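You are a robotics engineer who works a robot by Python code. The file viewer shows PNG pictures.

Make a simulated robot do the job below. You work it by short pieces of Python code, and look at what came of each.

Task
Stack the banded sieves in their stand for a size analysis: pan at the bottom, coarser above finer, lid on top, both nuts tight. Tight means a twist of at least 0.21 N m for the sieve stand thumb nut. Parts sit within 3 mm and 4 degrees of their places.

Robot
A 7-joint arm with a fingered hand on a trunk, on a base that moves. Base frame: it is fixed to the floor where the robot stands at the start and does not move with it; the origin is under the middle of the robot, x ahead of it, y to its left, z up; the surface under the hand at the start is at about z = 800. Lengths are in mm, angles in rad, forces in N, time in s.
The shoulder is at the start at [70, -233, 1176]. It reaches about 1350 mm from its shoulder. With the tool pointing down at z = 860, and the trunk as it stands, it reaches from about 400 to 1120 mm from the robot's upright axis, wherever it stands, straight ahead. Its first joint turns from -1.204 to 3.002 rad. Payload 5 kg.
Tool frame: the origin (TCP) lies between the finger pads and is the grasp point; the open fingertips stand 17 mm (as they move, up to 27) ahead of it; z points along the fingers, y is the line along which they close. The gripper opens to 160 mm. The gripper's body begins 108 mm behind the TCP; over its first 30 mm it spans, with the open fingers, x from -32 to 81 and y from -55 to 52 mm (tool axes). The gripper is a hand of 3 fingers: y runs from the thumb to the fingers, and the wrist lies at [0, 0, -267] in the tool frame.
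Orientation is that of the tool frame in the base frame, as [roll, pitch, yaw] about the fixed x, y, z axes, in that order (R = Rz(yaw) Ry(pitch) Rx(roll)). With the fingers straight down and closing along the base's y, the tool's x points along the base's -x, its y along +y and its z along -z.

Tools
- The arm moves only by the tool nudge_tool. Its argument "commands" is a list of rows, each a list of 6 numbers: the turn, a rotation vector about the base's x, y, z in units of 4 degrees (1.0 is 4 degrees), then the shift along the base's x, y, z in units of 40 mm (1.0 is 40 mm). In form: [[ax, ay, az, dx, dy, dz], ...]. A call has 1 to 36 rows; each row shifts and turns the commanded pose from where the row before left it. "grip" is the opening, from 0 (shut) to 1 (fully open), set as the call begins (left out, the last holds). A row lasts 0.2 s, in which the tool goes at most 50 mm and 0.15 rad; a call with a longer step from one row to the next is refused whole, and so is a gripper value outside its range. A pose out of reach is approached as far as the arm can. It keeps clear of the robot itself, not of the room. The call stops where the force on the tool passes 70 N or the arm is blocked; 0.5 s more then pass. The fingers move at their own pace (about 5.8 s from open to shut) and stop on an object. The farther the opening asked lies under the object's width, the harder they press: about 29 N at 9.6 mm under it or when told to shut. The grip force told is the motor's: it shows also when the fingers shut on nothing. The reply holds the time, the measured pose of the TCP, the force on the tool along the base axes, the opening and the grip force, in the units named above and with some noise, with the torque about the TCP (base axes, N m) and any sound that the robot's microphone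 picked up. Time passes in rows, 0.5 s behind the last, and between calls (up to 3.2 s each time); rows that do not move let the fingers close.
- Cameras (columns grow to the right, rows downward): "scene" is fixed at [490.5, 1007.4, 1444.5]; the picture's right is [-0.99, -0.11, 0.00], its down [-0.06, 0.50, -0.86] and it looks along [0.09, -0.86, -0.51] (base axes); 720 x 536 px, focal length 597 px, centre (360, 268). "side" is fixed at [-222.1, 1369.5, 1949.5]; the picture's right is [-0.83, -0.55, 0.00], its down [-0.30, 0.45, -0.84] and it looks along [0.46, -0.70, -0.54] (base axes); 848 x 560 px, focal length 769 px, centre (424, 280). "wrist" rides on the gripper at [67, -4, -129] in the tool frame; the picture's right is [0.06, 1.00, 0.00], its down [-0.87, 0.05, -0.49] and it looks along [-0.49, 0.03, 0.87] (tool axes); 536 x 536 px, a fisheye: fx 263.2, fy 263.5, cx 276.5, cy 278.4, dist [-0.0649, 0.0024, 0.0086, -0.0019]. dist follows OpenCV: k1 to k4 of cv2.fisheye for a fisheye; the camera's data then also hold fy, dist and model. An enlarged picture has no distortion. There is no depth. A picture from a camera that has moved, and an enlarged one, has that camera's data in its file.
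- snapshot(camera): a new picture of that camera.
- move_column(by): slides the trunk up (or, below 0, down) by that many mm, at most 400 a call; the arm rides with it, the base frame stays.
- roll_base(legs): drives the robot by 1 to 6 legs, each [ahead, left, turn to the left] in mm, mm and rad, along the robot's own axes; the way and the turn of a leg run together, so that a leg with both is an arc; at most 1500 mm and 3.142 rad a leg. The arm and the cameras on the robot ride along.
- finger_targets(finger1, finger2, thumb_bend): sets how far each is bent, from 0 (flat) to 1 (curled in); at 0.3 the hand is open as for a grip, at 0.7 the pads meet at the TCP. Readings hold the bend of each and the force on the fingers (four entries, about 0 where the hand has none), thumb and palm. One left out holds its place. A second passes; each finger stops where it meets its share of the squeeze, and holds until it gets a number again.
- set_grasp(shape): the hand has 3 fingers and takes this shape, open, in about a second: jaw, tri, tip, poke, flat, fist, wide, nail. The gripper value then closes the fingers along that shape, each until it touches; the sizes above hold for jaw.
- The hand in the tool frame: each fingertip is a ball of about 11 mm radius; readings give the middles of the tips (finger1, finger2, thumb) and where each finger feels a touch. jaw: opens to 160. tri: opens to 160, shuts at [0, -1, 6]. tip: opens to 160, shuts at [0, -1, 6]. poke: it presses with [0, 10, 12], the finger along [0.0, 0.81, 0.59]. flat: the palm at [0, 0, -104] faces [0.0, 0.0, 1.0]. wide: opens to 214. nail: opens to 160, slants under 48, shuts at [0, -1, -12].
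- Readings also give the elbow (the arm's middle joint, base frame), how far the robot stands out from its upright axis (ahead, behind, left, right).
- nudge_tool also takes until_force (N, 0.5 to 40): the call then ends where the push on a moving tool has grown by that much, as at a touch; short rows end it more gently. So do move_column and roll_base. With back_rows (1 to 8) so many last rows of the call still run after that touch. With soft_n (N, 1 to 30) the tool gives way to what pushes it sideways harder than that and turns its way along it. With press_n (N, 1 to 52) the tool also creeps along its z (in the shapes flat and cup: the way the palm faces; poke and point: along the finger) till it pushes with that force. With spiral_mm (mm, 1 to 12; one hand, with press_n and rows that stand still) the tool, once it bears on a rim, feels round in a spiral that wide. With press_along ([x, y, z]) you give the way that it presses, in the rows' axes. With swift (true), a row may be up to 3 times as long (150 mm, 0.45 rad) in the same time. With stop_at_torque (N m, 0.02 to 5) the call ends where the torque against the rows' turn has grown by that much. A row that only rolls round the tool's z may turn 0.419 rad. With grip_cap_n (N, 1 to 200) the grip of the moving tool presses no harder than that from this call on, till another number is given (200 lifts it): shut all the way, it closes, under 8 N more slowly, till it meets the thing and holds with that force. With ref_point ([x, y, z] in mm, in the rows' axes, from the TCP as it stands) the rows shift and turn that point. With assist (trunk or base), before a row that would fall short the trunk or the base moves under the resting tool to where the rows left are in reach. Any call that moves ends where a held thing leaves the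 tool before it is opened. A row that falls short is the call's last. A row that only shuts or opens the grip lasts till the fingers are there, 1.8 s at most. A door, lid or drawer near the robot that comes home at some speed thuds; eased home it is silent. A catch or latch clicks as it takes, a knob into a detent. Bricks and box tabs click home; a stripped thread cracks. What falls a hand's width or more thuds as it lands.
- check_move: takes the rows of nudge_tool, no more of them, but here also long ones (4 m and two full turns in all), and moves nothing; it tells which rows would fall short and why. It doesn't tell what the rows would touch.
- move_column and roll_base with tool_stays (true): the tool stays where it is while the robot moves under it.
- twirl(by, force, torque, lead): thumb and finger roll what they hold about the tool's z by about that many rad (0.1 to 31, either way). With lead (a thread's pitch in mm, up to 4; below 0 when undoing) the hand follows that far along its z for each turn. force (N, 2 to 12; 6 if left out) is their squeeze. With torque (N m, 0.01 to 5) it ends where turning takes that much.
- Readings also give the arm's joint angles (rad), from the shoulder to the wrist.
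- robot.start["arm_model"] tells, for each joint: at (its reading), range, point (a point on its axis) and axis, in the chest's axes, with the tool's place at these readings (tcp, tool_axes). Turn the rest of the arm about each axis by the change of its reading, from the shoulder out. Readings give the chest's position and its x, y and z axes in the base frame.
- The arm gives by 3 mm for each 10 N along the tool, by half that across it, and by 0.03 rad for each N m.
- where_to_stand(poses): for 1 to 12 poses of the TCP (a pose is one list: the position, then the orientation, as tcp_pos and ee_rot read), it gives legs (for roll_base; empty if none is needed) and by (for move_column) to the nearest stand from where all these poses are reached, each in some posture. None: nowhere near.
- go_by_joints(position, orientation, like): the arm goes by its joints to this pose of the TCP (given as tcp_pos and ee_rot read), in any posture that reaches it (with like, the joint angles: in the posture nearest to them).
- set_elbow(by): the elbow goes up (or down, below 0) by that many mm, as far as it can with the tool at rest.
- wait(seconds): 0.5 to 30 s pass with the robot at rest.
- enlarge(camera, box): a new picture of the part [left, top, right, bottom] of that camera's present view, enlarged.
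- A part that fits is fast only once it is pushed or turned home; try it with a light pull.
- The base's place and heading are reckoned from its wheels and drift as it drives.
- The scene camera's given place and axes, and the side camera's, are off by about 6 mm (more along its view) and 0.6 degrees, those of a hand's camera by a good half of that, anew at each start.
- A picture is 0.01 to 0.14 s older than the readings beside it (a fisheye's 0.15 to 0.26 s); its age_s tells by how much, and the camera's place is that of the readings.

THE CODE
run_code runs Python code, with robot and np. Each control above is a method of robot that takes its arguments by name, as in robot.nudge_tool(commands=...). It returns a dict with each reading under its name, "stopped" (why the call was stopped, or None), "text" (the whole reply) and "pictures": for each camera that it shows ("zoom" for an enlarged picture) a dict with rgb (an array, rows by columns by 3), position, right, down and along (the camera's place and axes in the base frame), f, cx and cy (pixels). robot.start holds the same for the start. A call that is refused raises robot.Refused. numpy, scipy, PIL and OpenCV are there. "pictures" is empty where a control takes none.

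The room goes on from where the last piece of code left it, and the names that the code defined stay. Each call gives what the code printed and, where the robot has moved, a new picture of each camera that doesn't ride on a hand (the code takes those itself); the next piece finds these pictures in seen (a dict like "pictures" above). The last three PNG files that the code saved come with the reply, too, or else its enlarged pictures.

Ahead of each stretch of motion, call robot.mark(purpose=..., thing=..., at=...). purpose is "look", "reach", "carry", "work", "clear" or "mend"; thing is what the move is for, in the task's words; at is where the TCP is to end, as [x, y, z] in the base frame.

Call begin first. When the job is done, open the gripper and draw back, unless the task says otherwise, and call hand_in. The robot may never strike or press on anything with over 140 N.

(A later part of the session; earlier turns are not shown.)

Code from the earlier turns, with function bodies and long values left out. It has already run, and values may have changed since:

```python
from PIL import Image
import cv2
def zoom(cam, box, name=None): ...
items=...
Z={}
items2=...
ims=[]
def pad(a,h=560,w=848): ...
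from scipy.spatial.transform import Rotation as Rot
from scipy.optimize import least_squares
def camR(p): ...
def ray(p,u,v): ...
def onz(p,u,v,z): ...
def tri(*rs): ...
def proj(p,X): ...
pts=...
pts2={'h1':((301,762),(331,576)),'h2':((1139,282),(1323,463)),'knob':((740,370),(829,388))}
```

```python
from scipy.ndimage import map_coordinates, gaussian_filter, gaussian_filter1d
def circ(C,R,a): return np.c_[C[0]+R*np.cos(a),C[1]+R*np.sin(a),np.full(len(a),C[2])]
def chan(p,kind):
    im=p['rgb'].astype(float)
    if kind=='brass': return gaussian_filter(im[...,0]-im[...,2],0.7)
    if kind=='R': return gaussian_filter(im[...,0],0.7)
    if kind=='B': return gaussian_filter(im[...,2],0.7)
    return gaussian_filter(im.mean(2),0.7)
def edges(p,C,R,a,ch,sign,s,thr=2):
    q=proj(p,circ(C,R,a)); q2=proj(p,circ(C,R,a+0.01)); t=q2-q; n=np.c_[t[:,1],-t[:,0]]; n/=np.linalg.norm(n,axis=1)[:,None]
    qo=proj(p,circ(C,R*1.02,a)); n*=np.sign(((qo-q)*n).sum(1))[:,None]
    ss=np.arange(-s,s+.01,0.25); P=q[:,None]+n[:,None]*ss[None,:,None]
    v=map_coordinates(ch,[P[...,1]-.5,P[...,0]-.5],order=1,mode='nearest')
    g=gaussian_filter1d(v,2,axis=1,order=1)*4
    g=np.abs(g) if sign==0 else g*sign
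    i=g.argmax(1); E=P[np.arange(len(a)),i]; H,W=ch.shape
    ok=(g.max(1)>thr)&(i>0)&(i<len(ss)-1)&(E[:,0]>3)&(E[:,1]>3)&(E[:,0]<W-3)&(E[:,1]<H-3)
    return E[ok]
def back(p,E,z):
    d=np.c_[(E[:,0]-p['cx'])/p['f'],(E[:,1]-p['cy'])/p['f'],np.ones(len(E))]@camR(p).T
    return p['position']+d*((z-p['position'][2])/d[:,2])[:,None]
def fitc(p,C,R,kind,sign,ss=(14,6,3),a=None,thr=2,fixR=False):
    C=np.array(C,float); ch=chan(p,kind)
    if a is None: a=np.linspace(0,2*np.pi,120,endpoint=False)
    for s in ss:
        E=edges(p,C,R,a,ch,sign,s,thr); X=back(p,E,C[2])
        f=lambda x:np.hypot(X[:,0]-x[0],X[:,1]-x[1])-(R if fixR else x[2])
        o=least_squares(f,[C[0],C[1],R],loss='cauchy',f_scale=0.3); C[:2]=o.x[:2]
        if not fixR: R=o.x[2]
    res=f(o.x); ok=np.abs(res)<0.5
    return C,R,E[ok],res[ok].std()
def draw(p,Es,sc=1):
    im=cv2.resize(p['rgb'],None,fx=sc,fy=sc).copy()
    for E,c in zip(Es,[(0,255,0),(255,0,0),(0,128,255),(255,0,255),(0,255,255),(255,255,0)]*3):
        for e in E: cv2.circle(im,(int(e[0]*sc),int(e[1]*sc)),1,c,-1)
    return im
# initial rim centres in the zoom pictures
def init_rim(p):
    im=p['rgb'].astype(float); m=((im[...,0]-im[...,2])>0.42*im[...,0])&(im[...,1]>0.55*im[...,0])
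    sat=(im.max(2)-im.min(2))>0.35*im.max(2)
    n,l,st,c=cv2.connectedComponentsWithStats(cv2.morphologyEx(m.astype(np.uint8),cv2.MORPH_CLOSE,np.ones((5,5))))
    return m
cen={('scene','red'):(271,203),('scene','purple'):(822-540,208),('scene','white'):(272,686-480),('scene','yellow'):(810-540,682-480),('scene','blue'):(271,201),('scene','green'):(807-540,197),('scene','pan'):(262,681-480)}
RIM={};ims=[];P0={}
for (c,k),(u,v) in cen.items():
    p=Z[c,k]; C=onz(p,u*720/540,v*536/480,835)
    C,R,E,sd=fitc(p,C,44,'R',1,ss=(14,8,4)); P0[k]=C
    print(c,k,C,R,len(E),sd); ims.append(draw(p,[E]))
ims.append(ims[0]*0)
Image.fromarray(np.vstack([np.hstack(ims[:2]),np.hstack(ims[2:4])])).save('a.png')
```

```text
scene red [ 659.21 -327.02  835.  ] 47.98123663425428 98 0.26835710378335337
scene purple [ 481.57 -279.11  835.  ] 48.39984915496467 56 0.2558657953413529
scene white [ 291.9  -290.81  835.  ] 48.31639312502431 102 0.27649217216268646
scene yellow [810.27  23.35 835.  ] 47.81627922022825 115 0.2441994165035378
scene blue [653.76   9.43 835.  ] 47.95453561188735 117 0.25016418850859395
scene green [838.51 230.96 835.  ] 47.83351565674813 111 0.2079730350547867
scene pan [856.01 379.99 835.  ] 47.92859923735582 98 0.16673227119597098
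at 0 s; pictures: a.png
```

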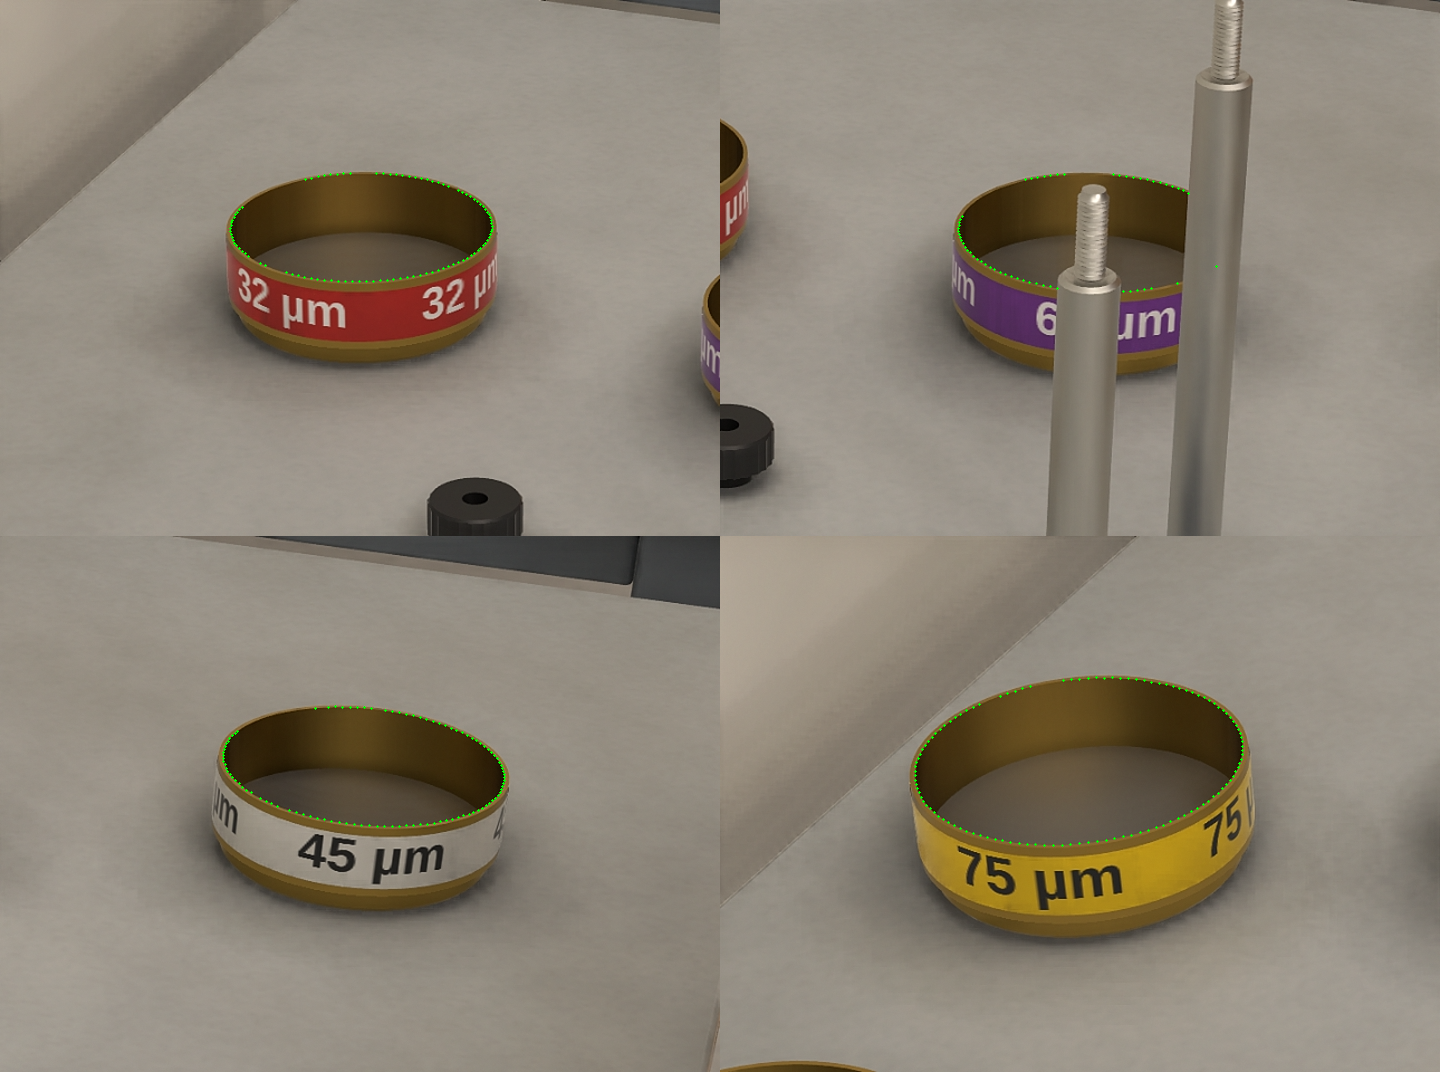

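```python
def coarse(p,C,R=49,rng=30):
    ch=gaussian_filter(chan(p,'brass'),1.0); a=np.linspace(0,2*np.pi,60,endpoint=False); best=(-1e9,None)
    for step,rg in ((1.5,rng),(0.5,2)):
        C0=np.array(C if best[1] is None else best[1],float)
        for dx in np.arange(-rg,rg+.1,step):
            for dy in np.arange(-rg,rg+.1,step):
                c=C0+[dx,dy,0]; v=[]
                for r in (R,R-3,R+3):
                    q=proj(p,circ(c,r,a)); v.append(map_coordinates(ch,[q[:,1]-.5,q[:,0]-.5],order=1))
                s=np.clip(v[0]-v[1],-20,20).mean()+np.clip(v[0]-v[2],-20,20).mean()
                if s>best[0]: best=(s,c)
    return best[1]
def rim(p,C,rng=30,Ri=48):
    C=coarse(p,C,Ri+0.8,rng)
    Ci,Ri,Ei,sd=fitc(p,C,Ri,'brass',1,ss=(6,3,2.5),thr=1.5)
    az=np.arctan2(*(Ci-p['position'])[1::-1])
    Co,Ro,Eo,sd2=fitc(p,Ci,Ri+1.6,'B',1,ss=(4,3),a=az+np.linspace(-1.35,1.35,60))
    return Ci,Ri,Ei,Co,Ro,Eo
OBS=[] # (picture, camname, kind, object, data)
ims=[]
for c in ('scene','side','w0'):
    for k in items:
        if (c,k) not in Z or (c,k)==('w0','white'): continue
        p=Z[c,k]; Ci,Ri,Ei,Co,Ro,Eo=rim(p,P0[k],rng=4 if c=='scene' else 36)
        print(c,k,Ci,round(Ri,2),len(Ei),Co,round(Ro,2),len(Eo))
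        RIM[c,k]=(Ei,Eo); ims.append(cv2.resize(pad(draw(p,[Ei,Eo])),(424,280),interpolation=cv2.INTER_AREA))
while len(ims)%4: ims.append(ims[0]*0)
Image.fromarray(np.vstack([np.hstack(ims[i:i+4]) for i in range(0,len(ims),4)])).save('a.png')
Z['w0','studs']=zoom('wrist',[452,116,488,152]);Z['w0','studs2']=zoom('wrist',[494,160,526,192]);Z['w0','plate']=zoom('wrist',[392,100,472,192]);Z['w0','white']=zoom('wrist',[282,22,344,72])
Image.fromarray(np.vstack([np.hstack([Z['w0',k]['rgb'] for k in ks]) for ks in (('studs','studs2'),('plate','white'))])).save('b.png')
```

```text
scene red [ 659.27 -326.39  835.  ] 47.68 85 [ 658.59 -325.69  835.  ] 49.87 52
scene purple [ 482.26 -277.99  835.  ] 47.4 62 [ 481.03 -277.82  835.  ] 50.22 45
scene white [ 292.06 -290.23  835.  ] 47.96 93 [ 291.18 -292.09  835.  ] 47.57 56
scene yellow [810.23  23.62 835.  ] 47.65 107 [809.78  23.65 835.  ] 49.55 60
scene blue [653.76   9.68 835.  ] 47.82 111 [653.33   9.66 835.  ] 49.63 60
scene green [838.43 231.12 835.  ] 47.74 120 [838.06 231.2  835.  ] 49.52 60
scene pan [855.95 380.04 835.  ] 47.93 71 [855.43 380.35 835.  ] 49.55 60
side red [ 665.01 -344.3   835.  ] 48.5 117 [ 665.43 -344.35  835.  ] 50.33 56
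side purple [ 484.83 -289.05  835.  ] 48.5 120 [ 485.25 -289.21  835.  ] 50.18 60
side white [ 293.33 -293.9   835.  ] 48.34 84 [ 293.76 -294.32  835.  ] 49.75 43
side yellow [823.04   5.94 835.  ] 48.68 117 [823.61   5.62 835.  ] 50.21 60
side blue [662.65  -3.2  835.  ] 48.63 120 [663.18  -3.55 835.  ] 50.13 60
side green [853.94 216.29 835.  ] 48.74 120 [854.53 215.96 835.  ] 50.18 60
side pan [873.17 367.46 835.  ] 48.75 81 [873.67 367.29 835.  ] 50.23 60
w0 red [ 656.96 -332.97  835.  ] 48.41 120 [ 656.71 -333.38  835.  ] 50.53 60
w0 purple [ 478.34 -280.24  835.  ] 48.34 120 [ 478.43 -280.22  835.  ] 48.49 60
w0 blue [653.8   6.9 835. ] 48.34 119 [654.03   7.1  835.  ] 48.55 60
at 0 s; pictures: a.png, b.png
```

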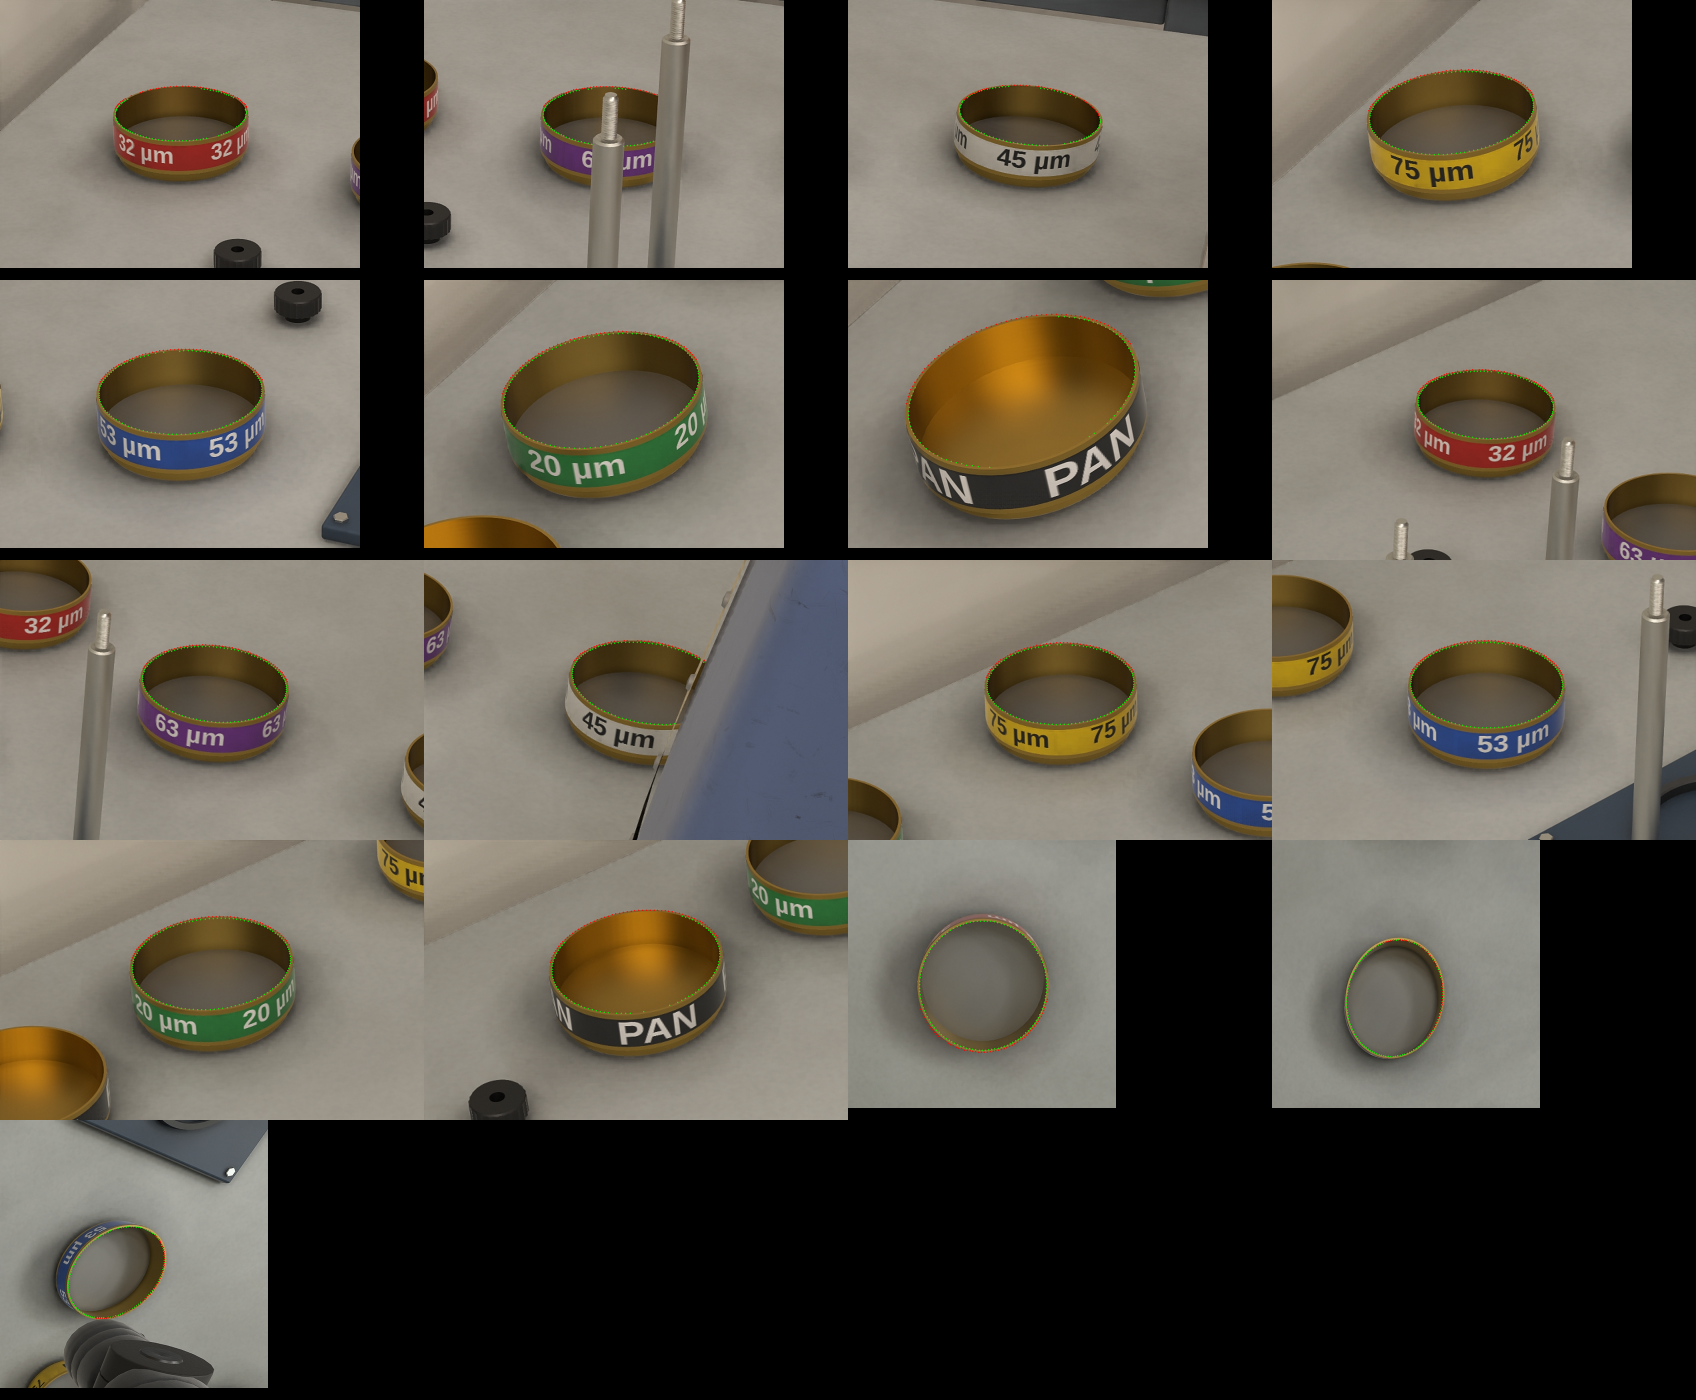

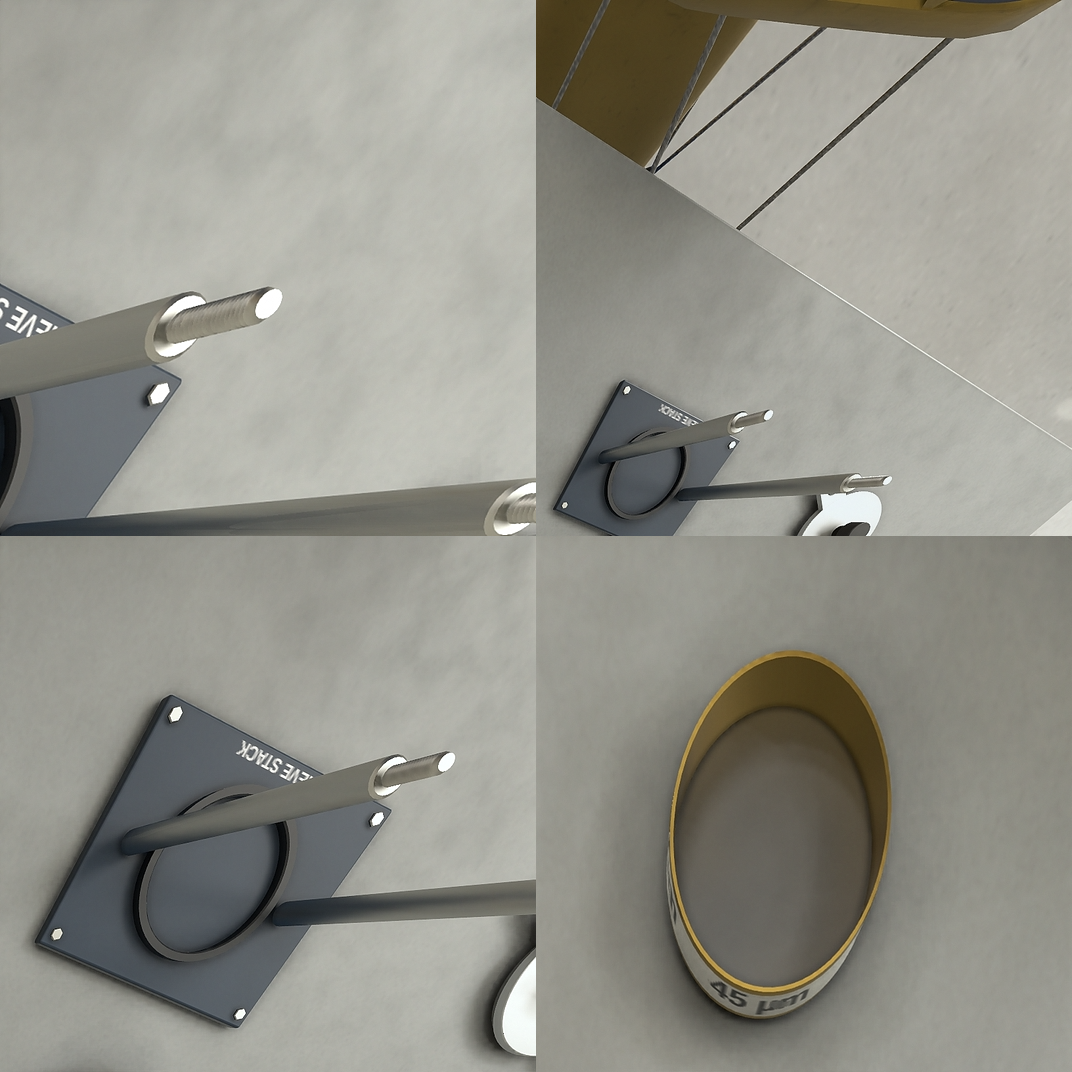

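```python
S0=robot.start['pictures']
def zat(cam,X,half,corr=None):
    p=S0[cam] if cam!='wrist' else robot.snapshot(camera='wrist')['pictures']['wrist']
    if corr: p=corr(p,cam)
    u,v=proj(p,X)[0]; H,W=p['rgb'].shape[:2]; hv=half*H/W
    b=[max(0,u-half),max(0,v-hv),min(W,u+half),min(H,v+hv)]
    return zoom(cam,[int(round(x)) for x in b])
Z['scene','studs']=zat('scene',[468,27,1012],44); Z['side','studs']=zat('side',[468,27,1012],44)
Image.fromarray(np.hstack([pad(Z['scene','studs']['rgb']),Z['side','studs']['rgb']])).save('a.png')
Z['scene','hand']=zoom('scene',[330,0,410,60]); Z['side','hand']=zoom('side',[470,75,570,141])
Image.fromarray(np.hstack([pad(Z['scene','hand']['rgb']),Z['side','hand']['rgb']])).save('b.png')
st=robot.start; Rt=Rot.from_euler('xyz',st['ee_rot']).as_matrix(); tips=np.array(st['tcp_pos'])+np.array(st['fingertips'])@Rt.T
print(tips); print(proj(Z['scene','hand'],tips)); print(proj(Z['side','hand'],tips))
p=Z['w0','white']; Ci,Ri,Ei,Co,Ro,Eo=rim(p,P0['white']); print(Ci,Ri,len(Ei)); RIM['w0','white']=(Ei,Eo)
```

```text
[[ 589.25 -253.31 1227.73]
 [ 620.45 -253.09 1227.46]
 [ 604.36 -435.5  1229.45]]
[[447.97 369.67]
 [309.88 368.36]
 [446.89 232.58]]
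[[348.88 516.29]
 [254.5  495.32]
 [580.39 317.17]]
[ 288.02 -287.43  835.  ] 48.40574894560408 120
at 0 s; pictures: a.png, b.png
```

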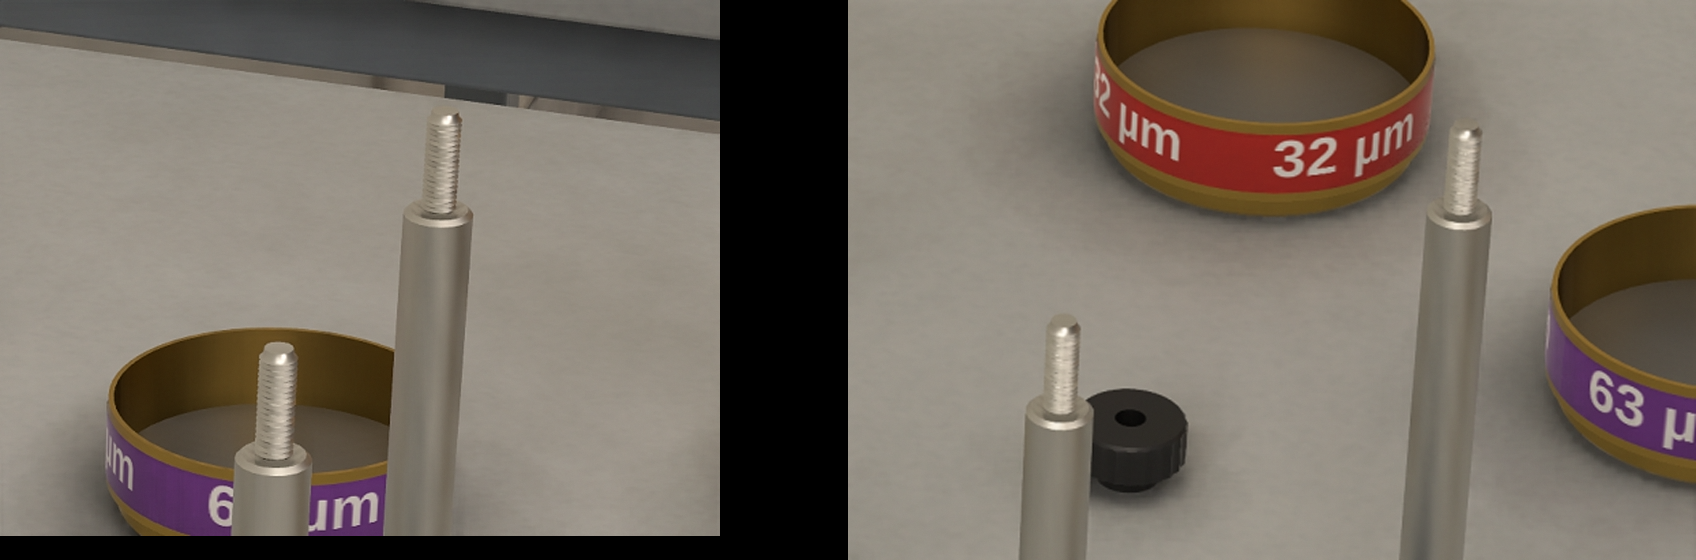

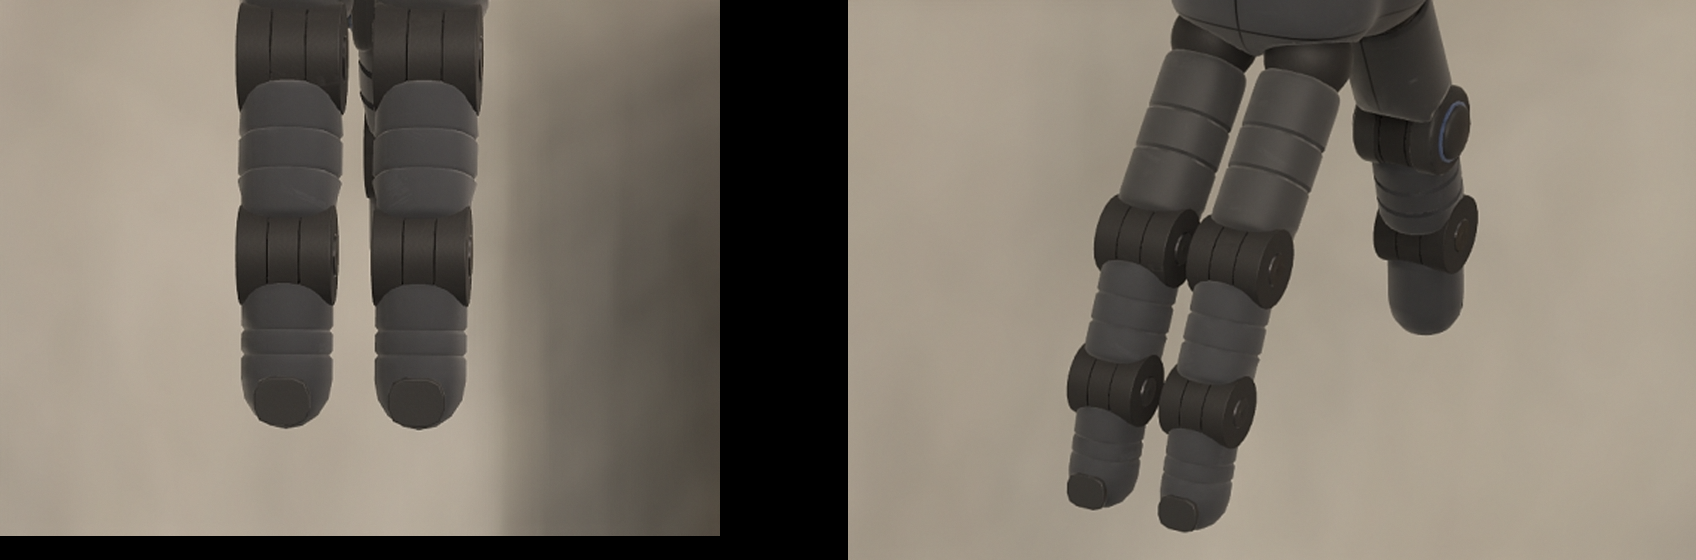

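```python
def lite(p): return {k:v for k,v in p.items() if k!='rgb'}
CAL={'scene':np.zeros(6),'side':np.zeros(6),'wrist':np.zeros(6)}
def apply(p,e):
    R=p.get('_R'); 
    if R is None: R=camR(p)
    R2=R@Rot.from_rotvec(np.radians(e[:3])).as_matrix(); q=dict(p); q.pop('_R',None)
    q['position']=p['position']+R@e[3:]; q['right'],q['down'],q['along']=R2.T; return q
def cor(p,cam): return apply(p,CAL[cam])
PT=[] # (pic, cam, shot, name, uv, sigma_mm)
def addpt(p,cam,shot,name,uv,s=0.3): PT.append((lite(p),cam,shot,name,np.array(uv,float),s))
for k in ('b1','b2','b3','b4'):
    a,b=pts[k]; addpt(Z['scene','stand'],'scene',None,k,np.array(a)/2); addpt(Z['side','stand'],'side',None,k,np.array(b)/2)
for k,(a,b) in pts2.items():
    addpt(Z['scene','lid'],'scene',None,k,np.array(a)/2); addpt(Z['side','lid'],'side',None,k,np.array(b)/2)
addpt(Z['scene','nutA'],'scene',None,'nutA',(343.5,221));addpt(Z['side','nutA'],'side',None,'nutA',(1262-848,255))
addpt(Z['scene','nutB'],'scene',None,'nutB',(362,231));addpt(Z['side','nutB'],'side',None,'nutB',(1276.5-848,243));addpt(Z['w0','nutB'],'wrist','w0','nutB',(782.5-536,833.5-536))
addpt(Z['scene','studs'],'scene',None,'studL',(278,349));addpt(Z['scene','studs'],'scene',None,'studR',(445,113.5))
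addpt(Z['side','studs'],'side',None,'studL',(1063.5-848,321));addpt(Z['side','studs'],'side',None,'studR',(1466.5-848,123.5))
addpt(Z['side','nutB'],'side',None,'studL',(1180-848,662-560))
addpt(Z['w0','studs'],'wrist','w0','studR',(269,303.5));addpt(Z['w0','studs2'],'wrist','w0','studL',(888-536,480),0.6)
for k,uv in {'b1':(57,933.5),'b2':(175.5,714),'b3':(377,819),'b4':(240,1014)}.items(): addpt(Z['w0','plate'],'wrist','w0',k,(uv[0],uv[1]-536))
KN=[] # known points (pic, cam, X, uv, sigma)
for X,uv in zip(tips[:2],[(420,380),(286.5,379)]): KN.append((lite(Z['scene','hand']),'scene',X,np.array(uv),1.2))
for X,uv in zip(tips,[(346,496),(255,474),(577.5,298)]): KN.append((lite(Z['side','hand']),'side',X,np.array(uv),1.2))
CI=[] # (pic, cam, shot, name, radius name, edges)
for (c,k),(Ei,Eo) in RIM.items():
    cam='wrist' if c=='w0' else c
    CI.append((lite(Z[c,k]),cam,c if c=='w0' else None,k,'Ri',Ei[::3]))
    if c=='side' or (c=='scene' and k!='white'): CI.append((lite(Z[c,k]),cam,None,k,'Ro',Eo[::3]))
ZG={k:'zrim' for k in items}; ZG.update(b1='zb',b2='zb',b3='zb',b4='zb',h1='zh',h2='zh',knob='zk',nutA='zn',nutB='zn',studL='zs',studR='zs')
V={k:P0[k][:2].copy() for k in items}
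V.update({k:np.array(v,float) for k,v in dict(b1=[508,-68],b2=[381,-32],b3=[426,136],b4=[552,101],h1=[562,407],h2=[466,311],knob=[515,358],nutA=[835,515],nutB=[601,-154],studL=[486,93],studR=[451,-40],zrim=[835],zb=[815],zh=[815],zk=[840],zn=[820],zs=[1020],Ri=[48.2],Ro=[50]).items()})
for c in CAL: V['c_'+c]=np.zeros(6)
V['s_w0']=np.zeros(6)
EXTRA=[]
def BA(verbose=True):
    keys=list(V); idx=np.cumsum([0]+[len(V[k]) for k in keys])
    for o in PT+KN+CI:
        if '_R' not in o[0]: o[0]['_R']=camR(o[0])
    def un(x): return {k:x[idx[i]:idx[i+1]] for i,k in enumerate(keys)}
    def res(x,det=False):
        v=un(x); r=[]; cache={}
        def pose(p,cam,shot):
            if (cam,shot) not in cache:
                e=v['c_'+cam]+(v['s_'+shot] if shot else 0); cache[cam,shot]=(Rot.from_rotvec(np.radians(e[:3])).as_matrix(),e[3:])
            dR,dt=cache[cam,shot]; return p['position']+p['_R']@dt,p['_R']@dR
        def pres(p,o,R,X,uv):
            c=(X-o)@R; d=np.array([(uv[0]-p['cx'])/p['f'],(uv[1]-p['cy'])/p['f'],1]); d/=np.linalg.norm(d); return c-d*(c@d)
        for p,cam,shot,n,uv,s in PT:
            o,R=pose(p,cam,shot); e=pres(p,o,R,np.r_[v[n],v[ZG[n]]],uv); r.append(e/s)
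            if det and np.linalg.norm(e)>0.5: print('pt',cam,shot,n,e)
        for p,cam,X,uv,s in KN:
            o,R=pose(p,cam,None); e=pres(p,o,R,X,uv); r.append(e/s)
            if det: print('kn',cam,e)
        for p,cam,shot,n,rn,E in CI:
            o,R=pose(p,cam,shot); d=np.c_[(E[:,0]-p['cx'])/p['f'],(E[:,1]-p['cy'])/p['f'],np.ones(len(E))]@R.T
            X=o+d*((v[ZG[n]][0]-o[2])/d[:,2])[:,None]; e=np.hypot(*(X[:,:2]-v[n]).T)-v[rn][0]; r.append(e/0.7)
            if det and np.sqrt((e**2).mean())>0.4: print('ci',cam,shot,n,rn,e.mean().round(2),e.std().round(2))
        r.append(v['c_scene']/[.5,.5,.5,5,5,9]);r.append(v['c_side']/[.5,.5,.5,5,5,9]);r.append(v['c_wrist']/[.3,.3,.3,3,3,4])
        for k in keys:
            if k.startswith('s_'): r.append(v[k]/[.07,.07,.07,.4,.4,.4])
        r.append(((v['b1']+v['b2']+v['b3']+v['b4'])/4-(v['studL']+v['studR'])/2)/0.2); r.append(((v['h1']+v['h2'])/2-v['knob'])/0.3)
        for f in EXTRA: r.append(np.atleast_1d(f(v)))
        return np.concatenate(r)
    o=least_squares(res,np.concatenate([V[k] for k in keys]),loss='soft_l1',f_scale=2.0,x_scale='jac')
    V.update(un(o.x)); sd=un(np.sqrt(np.diag(np.linalg.pinv(o.jac.T@o.jac))))
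    for c in CAL: CAL[c]=V['c_'+c].copy()
    res(o.x,True); print('cost',o.cost)
    for k in keys:
        if verbose is True or (verbose and k in verbose): print(k,V[k],'+-',sd[k])
BA()
```

```text
pt wrist w0 studL [-0.3   0.04  0.5 ]
kn scene [0.18 0.46 0.17]
kn scene [-0.75  0.68  0.26]
kn side [ 0.39 -0.35 -0.11]
kn side [-0.6  -0.26  0.01]
kn side [ 0.94 -0.22 -0.19]
cost 26.01627386372349
red [ 657.1  -335.89] +- [0.93 2.06]
purple [ 478.57 -283.  ] +- [0.86 2.01]
white [ 288.32 -290.09] +- [1.25 2.11]
yellow [812.24  14.47] +- [1.34 2.04]
blue [653.87   3.72] +- [1.02 1.98]
green [842.08 223.91] +- [1.59 2.38]
pan [860.57 374.34] +- [1.81 2.72]
b1 [506.04 -71.84] +- [0.93 1.94]
b2 [378.97 -36.9 ] +- [1.15 1.99]
b3 [424.44 129.32] +- [1.24 2.16]
b4 [551.74  94.2 ] +- [1.08 2.09]
h1 [565.55 395.21] +- [1.54 2.73]
h2 [466.9  301.66] +- [1.44 2.51]
knob [516.2  348.39] +- [1.47 2.61]
nutA [854.56 495.06] +- [1.97 3.05]
nutB [ 598.41 -155.12] +- [0.87 1.93]
studL [483.19  94.33] +- [1.11 2.1 ]
studR [447.2  -36.87] +- [1.02 1.97]
zrim [833.98] +- [1.81]
zb [812.57] +- [1.89]
zh [813.64] +- [1.94]
zk [837.06] +- [1.88]
zn [819.05] +- [1.87]
zs [1023.66] +- [1.24]
Ri [48.26] +- [0.18]
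Ro [50.06] +- [0.19]
c_scene [ 0.15  0.1   0.62 -0.94  1.5  -2.96] +- [0.03 0.1  0.06 2.57 1.78 4.37]
c_side [-0.16  0.09 -0.36  0.18  1.69  3.22] +- [0.03 0.1  0.06 3.59 1.67 6.77]
c_wrist [ 0.04 -0.02  0.03 -2.64 -0.33  1.53] +- [0.09 0.11 0.12 2.17 0.87 1.13]
s_w0 [ 0.   -0.    0.   -0.04 -0.01  0.02] +- [0.07 0.07 0.07 0.4  0.4  0.4 ]
at 0 s; pictures: none, as the robot has not moved
```

```python
def P3(n): return np.r_[V[n],V[ZG[n]]]
def over(p,cs,sc=2,step=6):
    im=cv2.resize(p['rgb'],None,fx=sc,fy=sc,interpolation=cv2.INTER_CUBIC).copy()
    for (C,R),c in zip(cs,[(0,255,0),(255,0,0),(0,128,255),(255,0,255),(0,255,255),(255,255,0)]*5):
        for q in proj(p,circ(C,R,np.radians(np.arange(0,360,step)))):
            if np.all(np.abs(q)<5000): cv2.circle(im,(int(q[0]*sc),int(q[1]*sc)),1,c,-1)
    return im
SC=(V['studL']+V['studR'])/2; d=V['studL']-V['studR']; print(SC,np.linalg.norm(d),np.degrees(np.arctan2(d[1],d[0])))
d2=V['h1']-V['h2']; print(np.linalg.norm(d2),np.degrees(np.arctan2(d2[1],d2[0])))
p=cor(zat('scene',np.r_[V['blue'],817],32,cor),'scene'); c=V['blue']
Image.fromarray(over(p,[(np.r_[c,834],50),(np.r_[c,808],50),(np.r_[c,800],46)])).save('a.png')
p=cor(zat('scene',np.r_[SC,812],40,cor),'scene'); c=SC
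Image.fromarray(over(p,[(np.r_[c,816],50),(np.r_[c,816],55),(np.r_[c,810],55)])).save('b.png')
p=cor(Z['scene','nutB'],'scene'); c=V['nutB']
Image.fromarray(over(p,[(np.r_[c,819],4),(np.r_[c,818],15),(np.r_[c,806],15),(np.r_[c,800],8)],4,15)[600:1500,900:2000]).save('c.png')
```

```text
[465.2   28.73] 136.04651182748407 74.66252048288018
135.95433093507904 43.47878554190377
at 0 s; pictures: a.png, b.png, c.png
```

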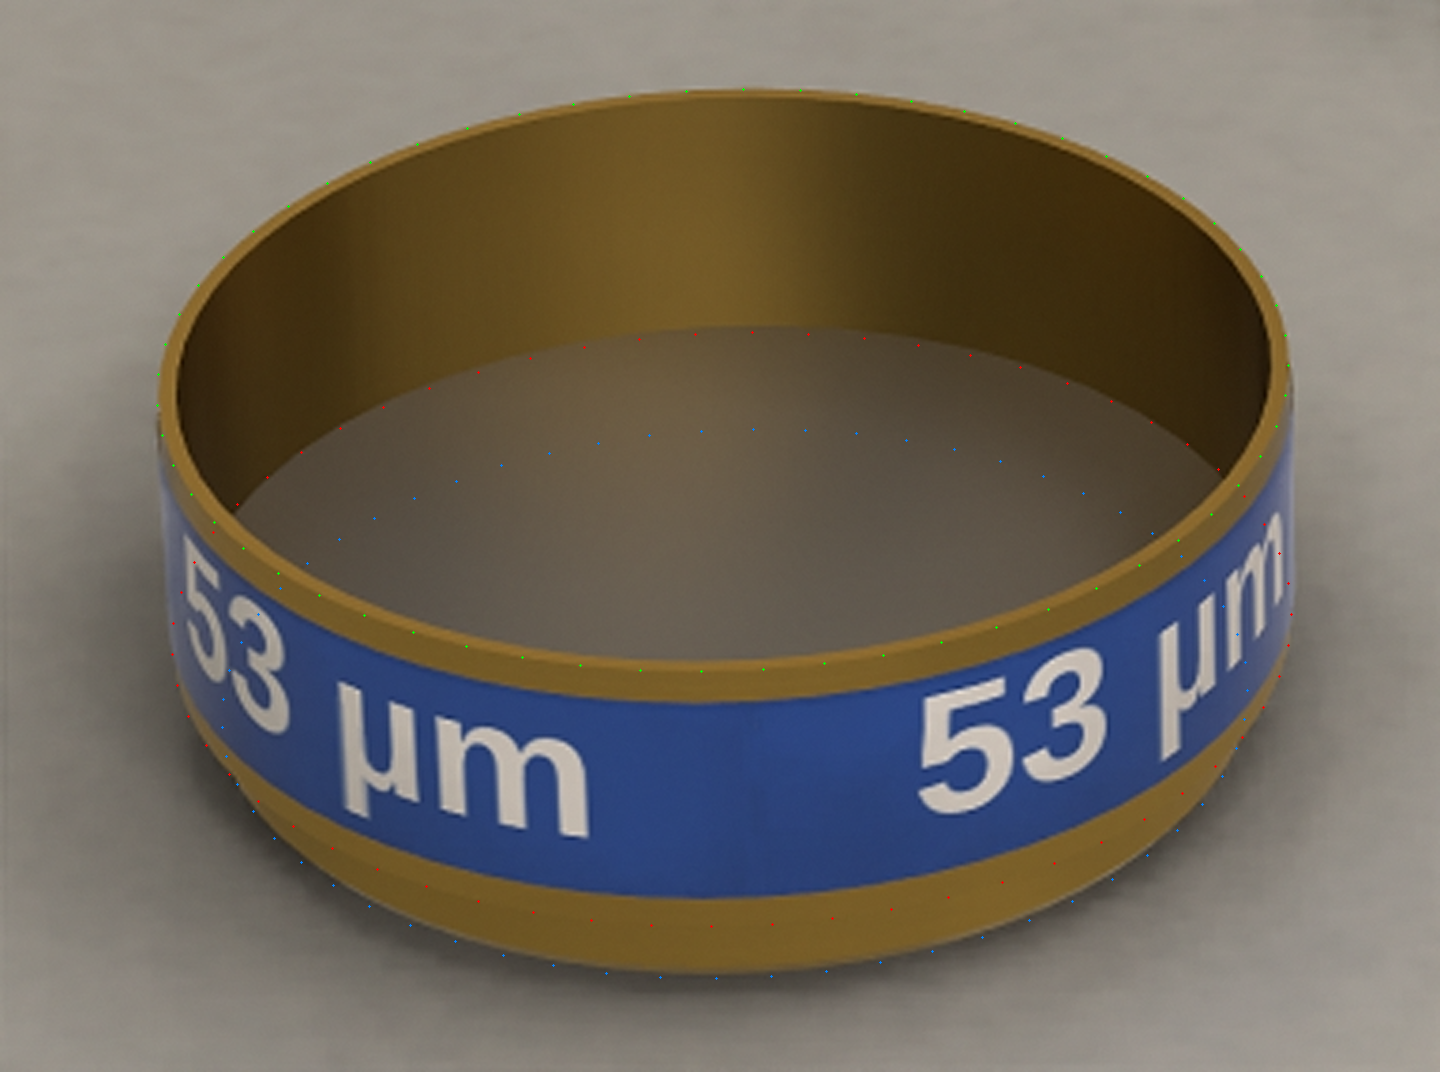

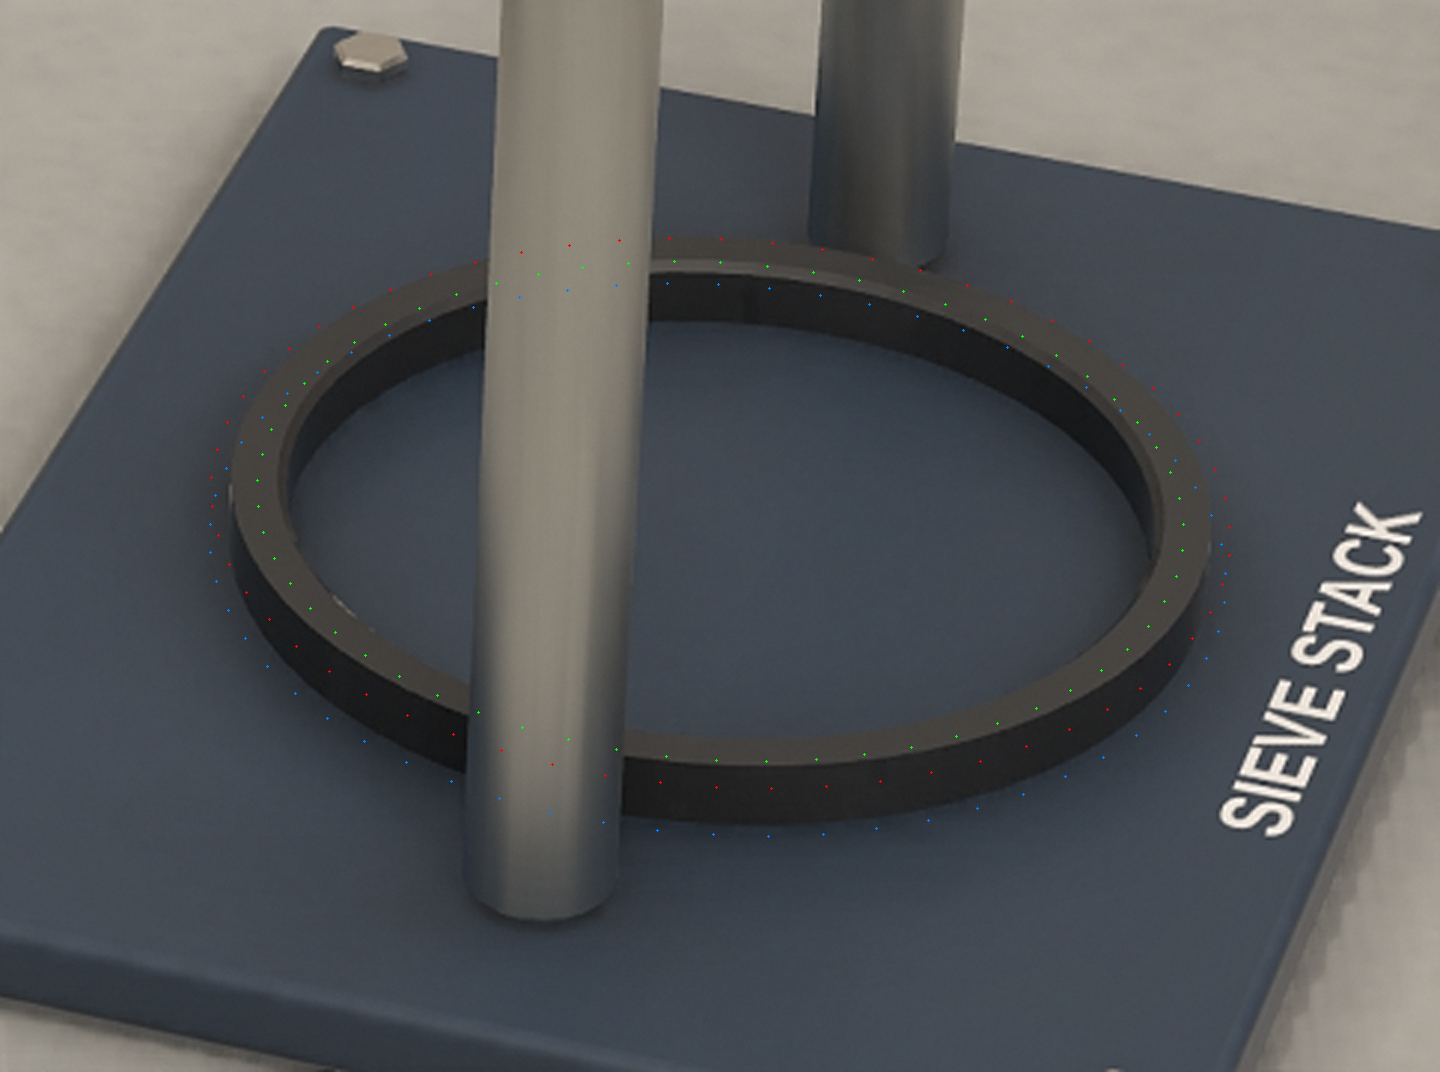

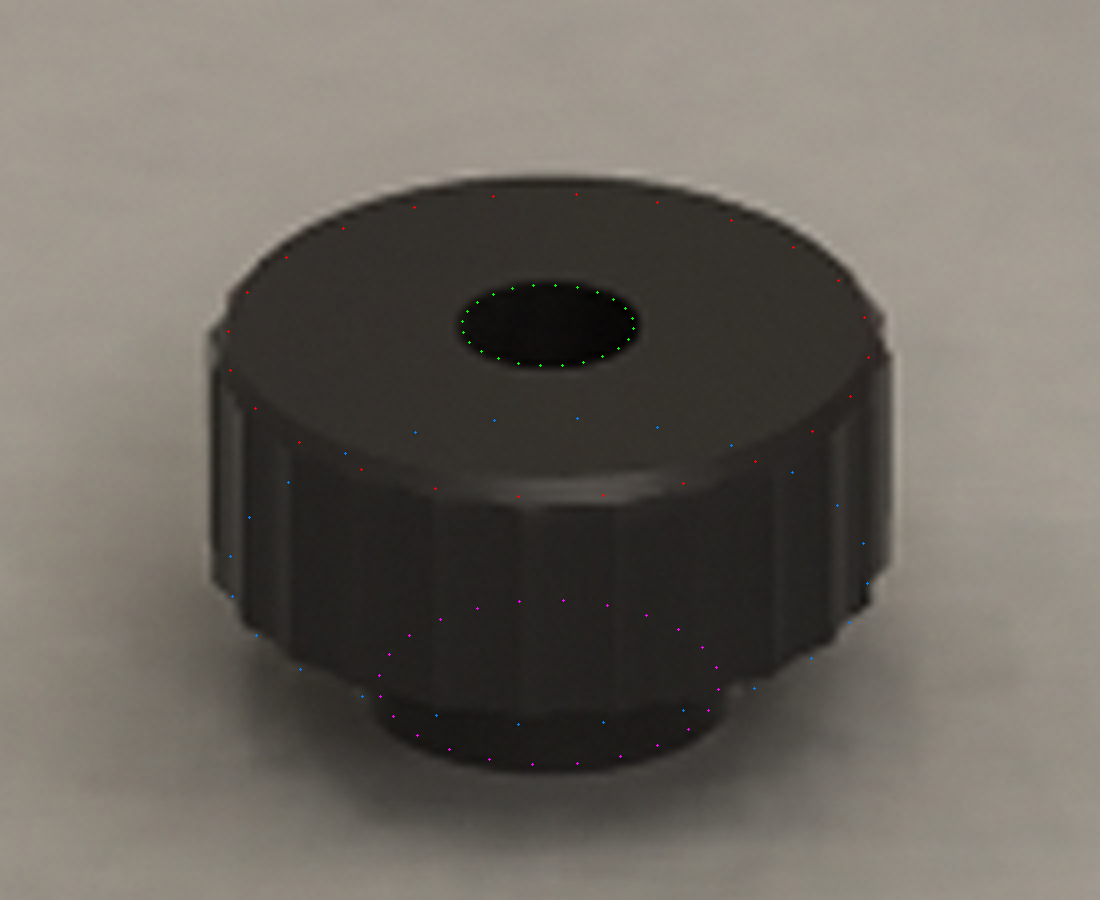

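```python
p=cor(zoom('side',[460,10,610,110]),'side'); Z['side','hand2']=p
T=np.array(st['tcp_pos'])
im=cv2.resize(p['rgb'],None,fx=2,fy=2,interpolation=cv2.INTER_CUBIC); im=(255*(im/255.)**0.6).astype(np.uint8)
Image.fromarray(im).save('a.png')
def box(im,p,T,R,lo,hi,c,sc=2):
    import itertools
    C=np.array(list(itertools.product(*zip(lo,hi)))); q=proj(p,T+C@R.T)*sc
    for i in range(8):
        for j in (1,2,4):
            if i&j==0: cv2.line(im,tuple(q[i].astype(int).tolist()),tuple(q[i|j].astype(int).tolist()),c,1)
box(im,p,T,Rt,[-32,-55,-138],[35,52,-108],(0,255,0)); box(im,p,T,Rt,[55,-20,-150],[85,15,-120],(255,0,0)); box(im,p,T,Rt,[-30,-30,-191],[30,30,-190],(0,0,255))
Image.fromarray(im).save('b.png')
```

```text
at 0 s; pictures: a.png, b.png
```

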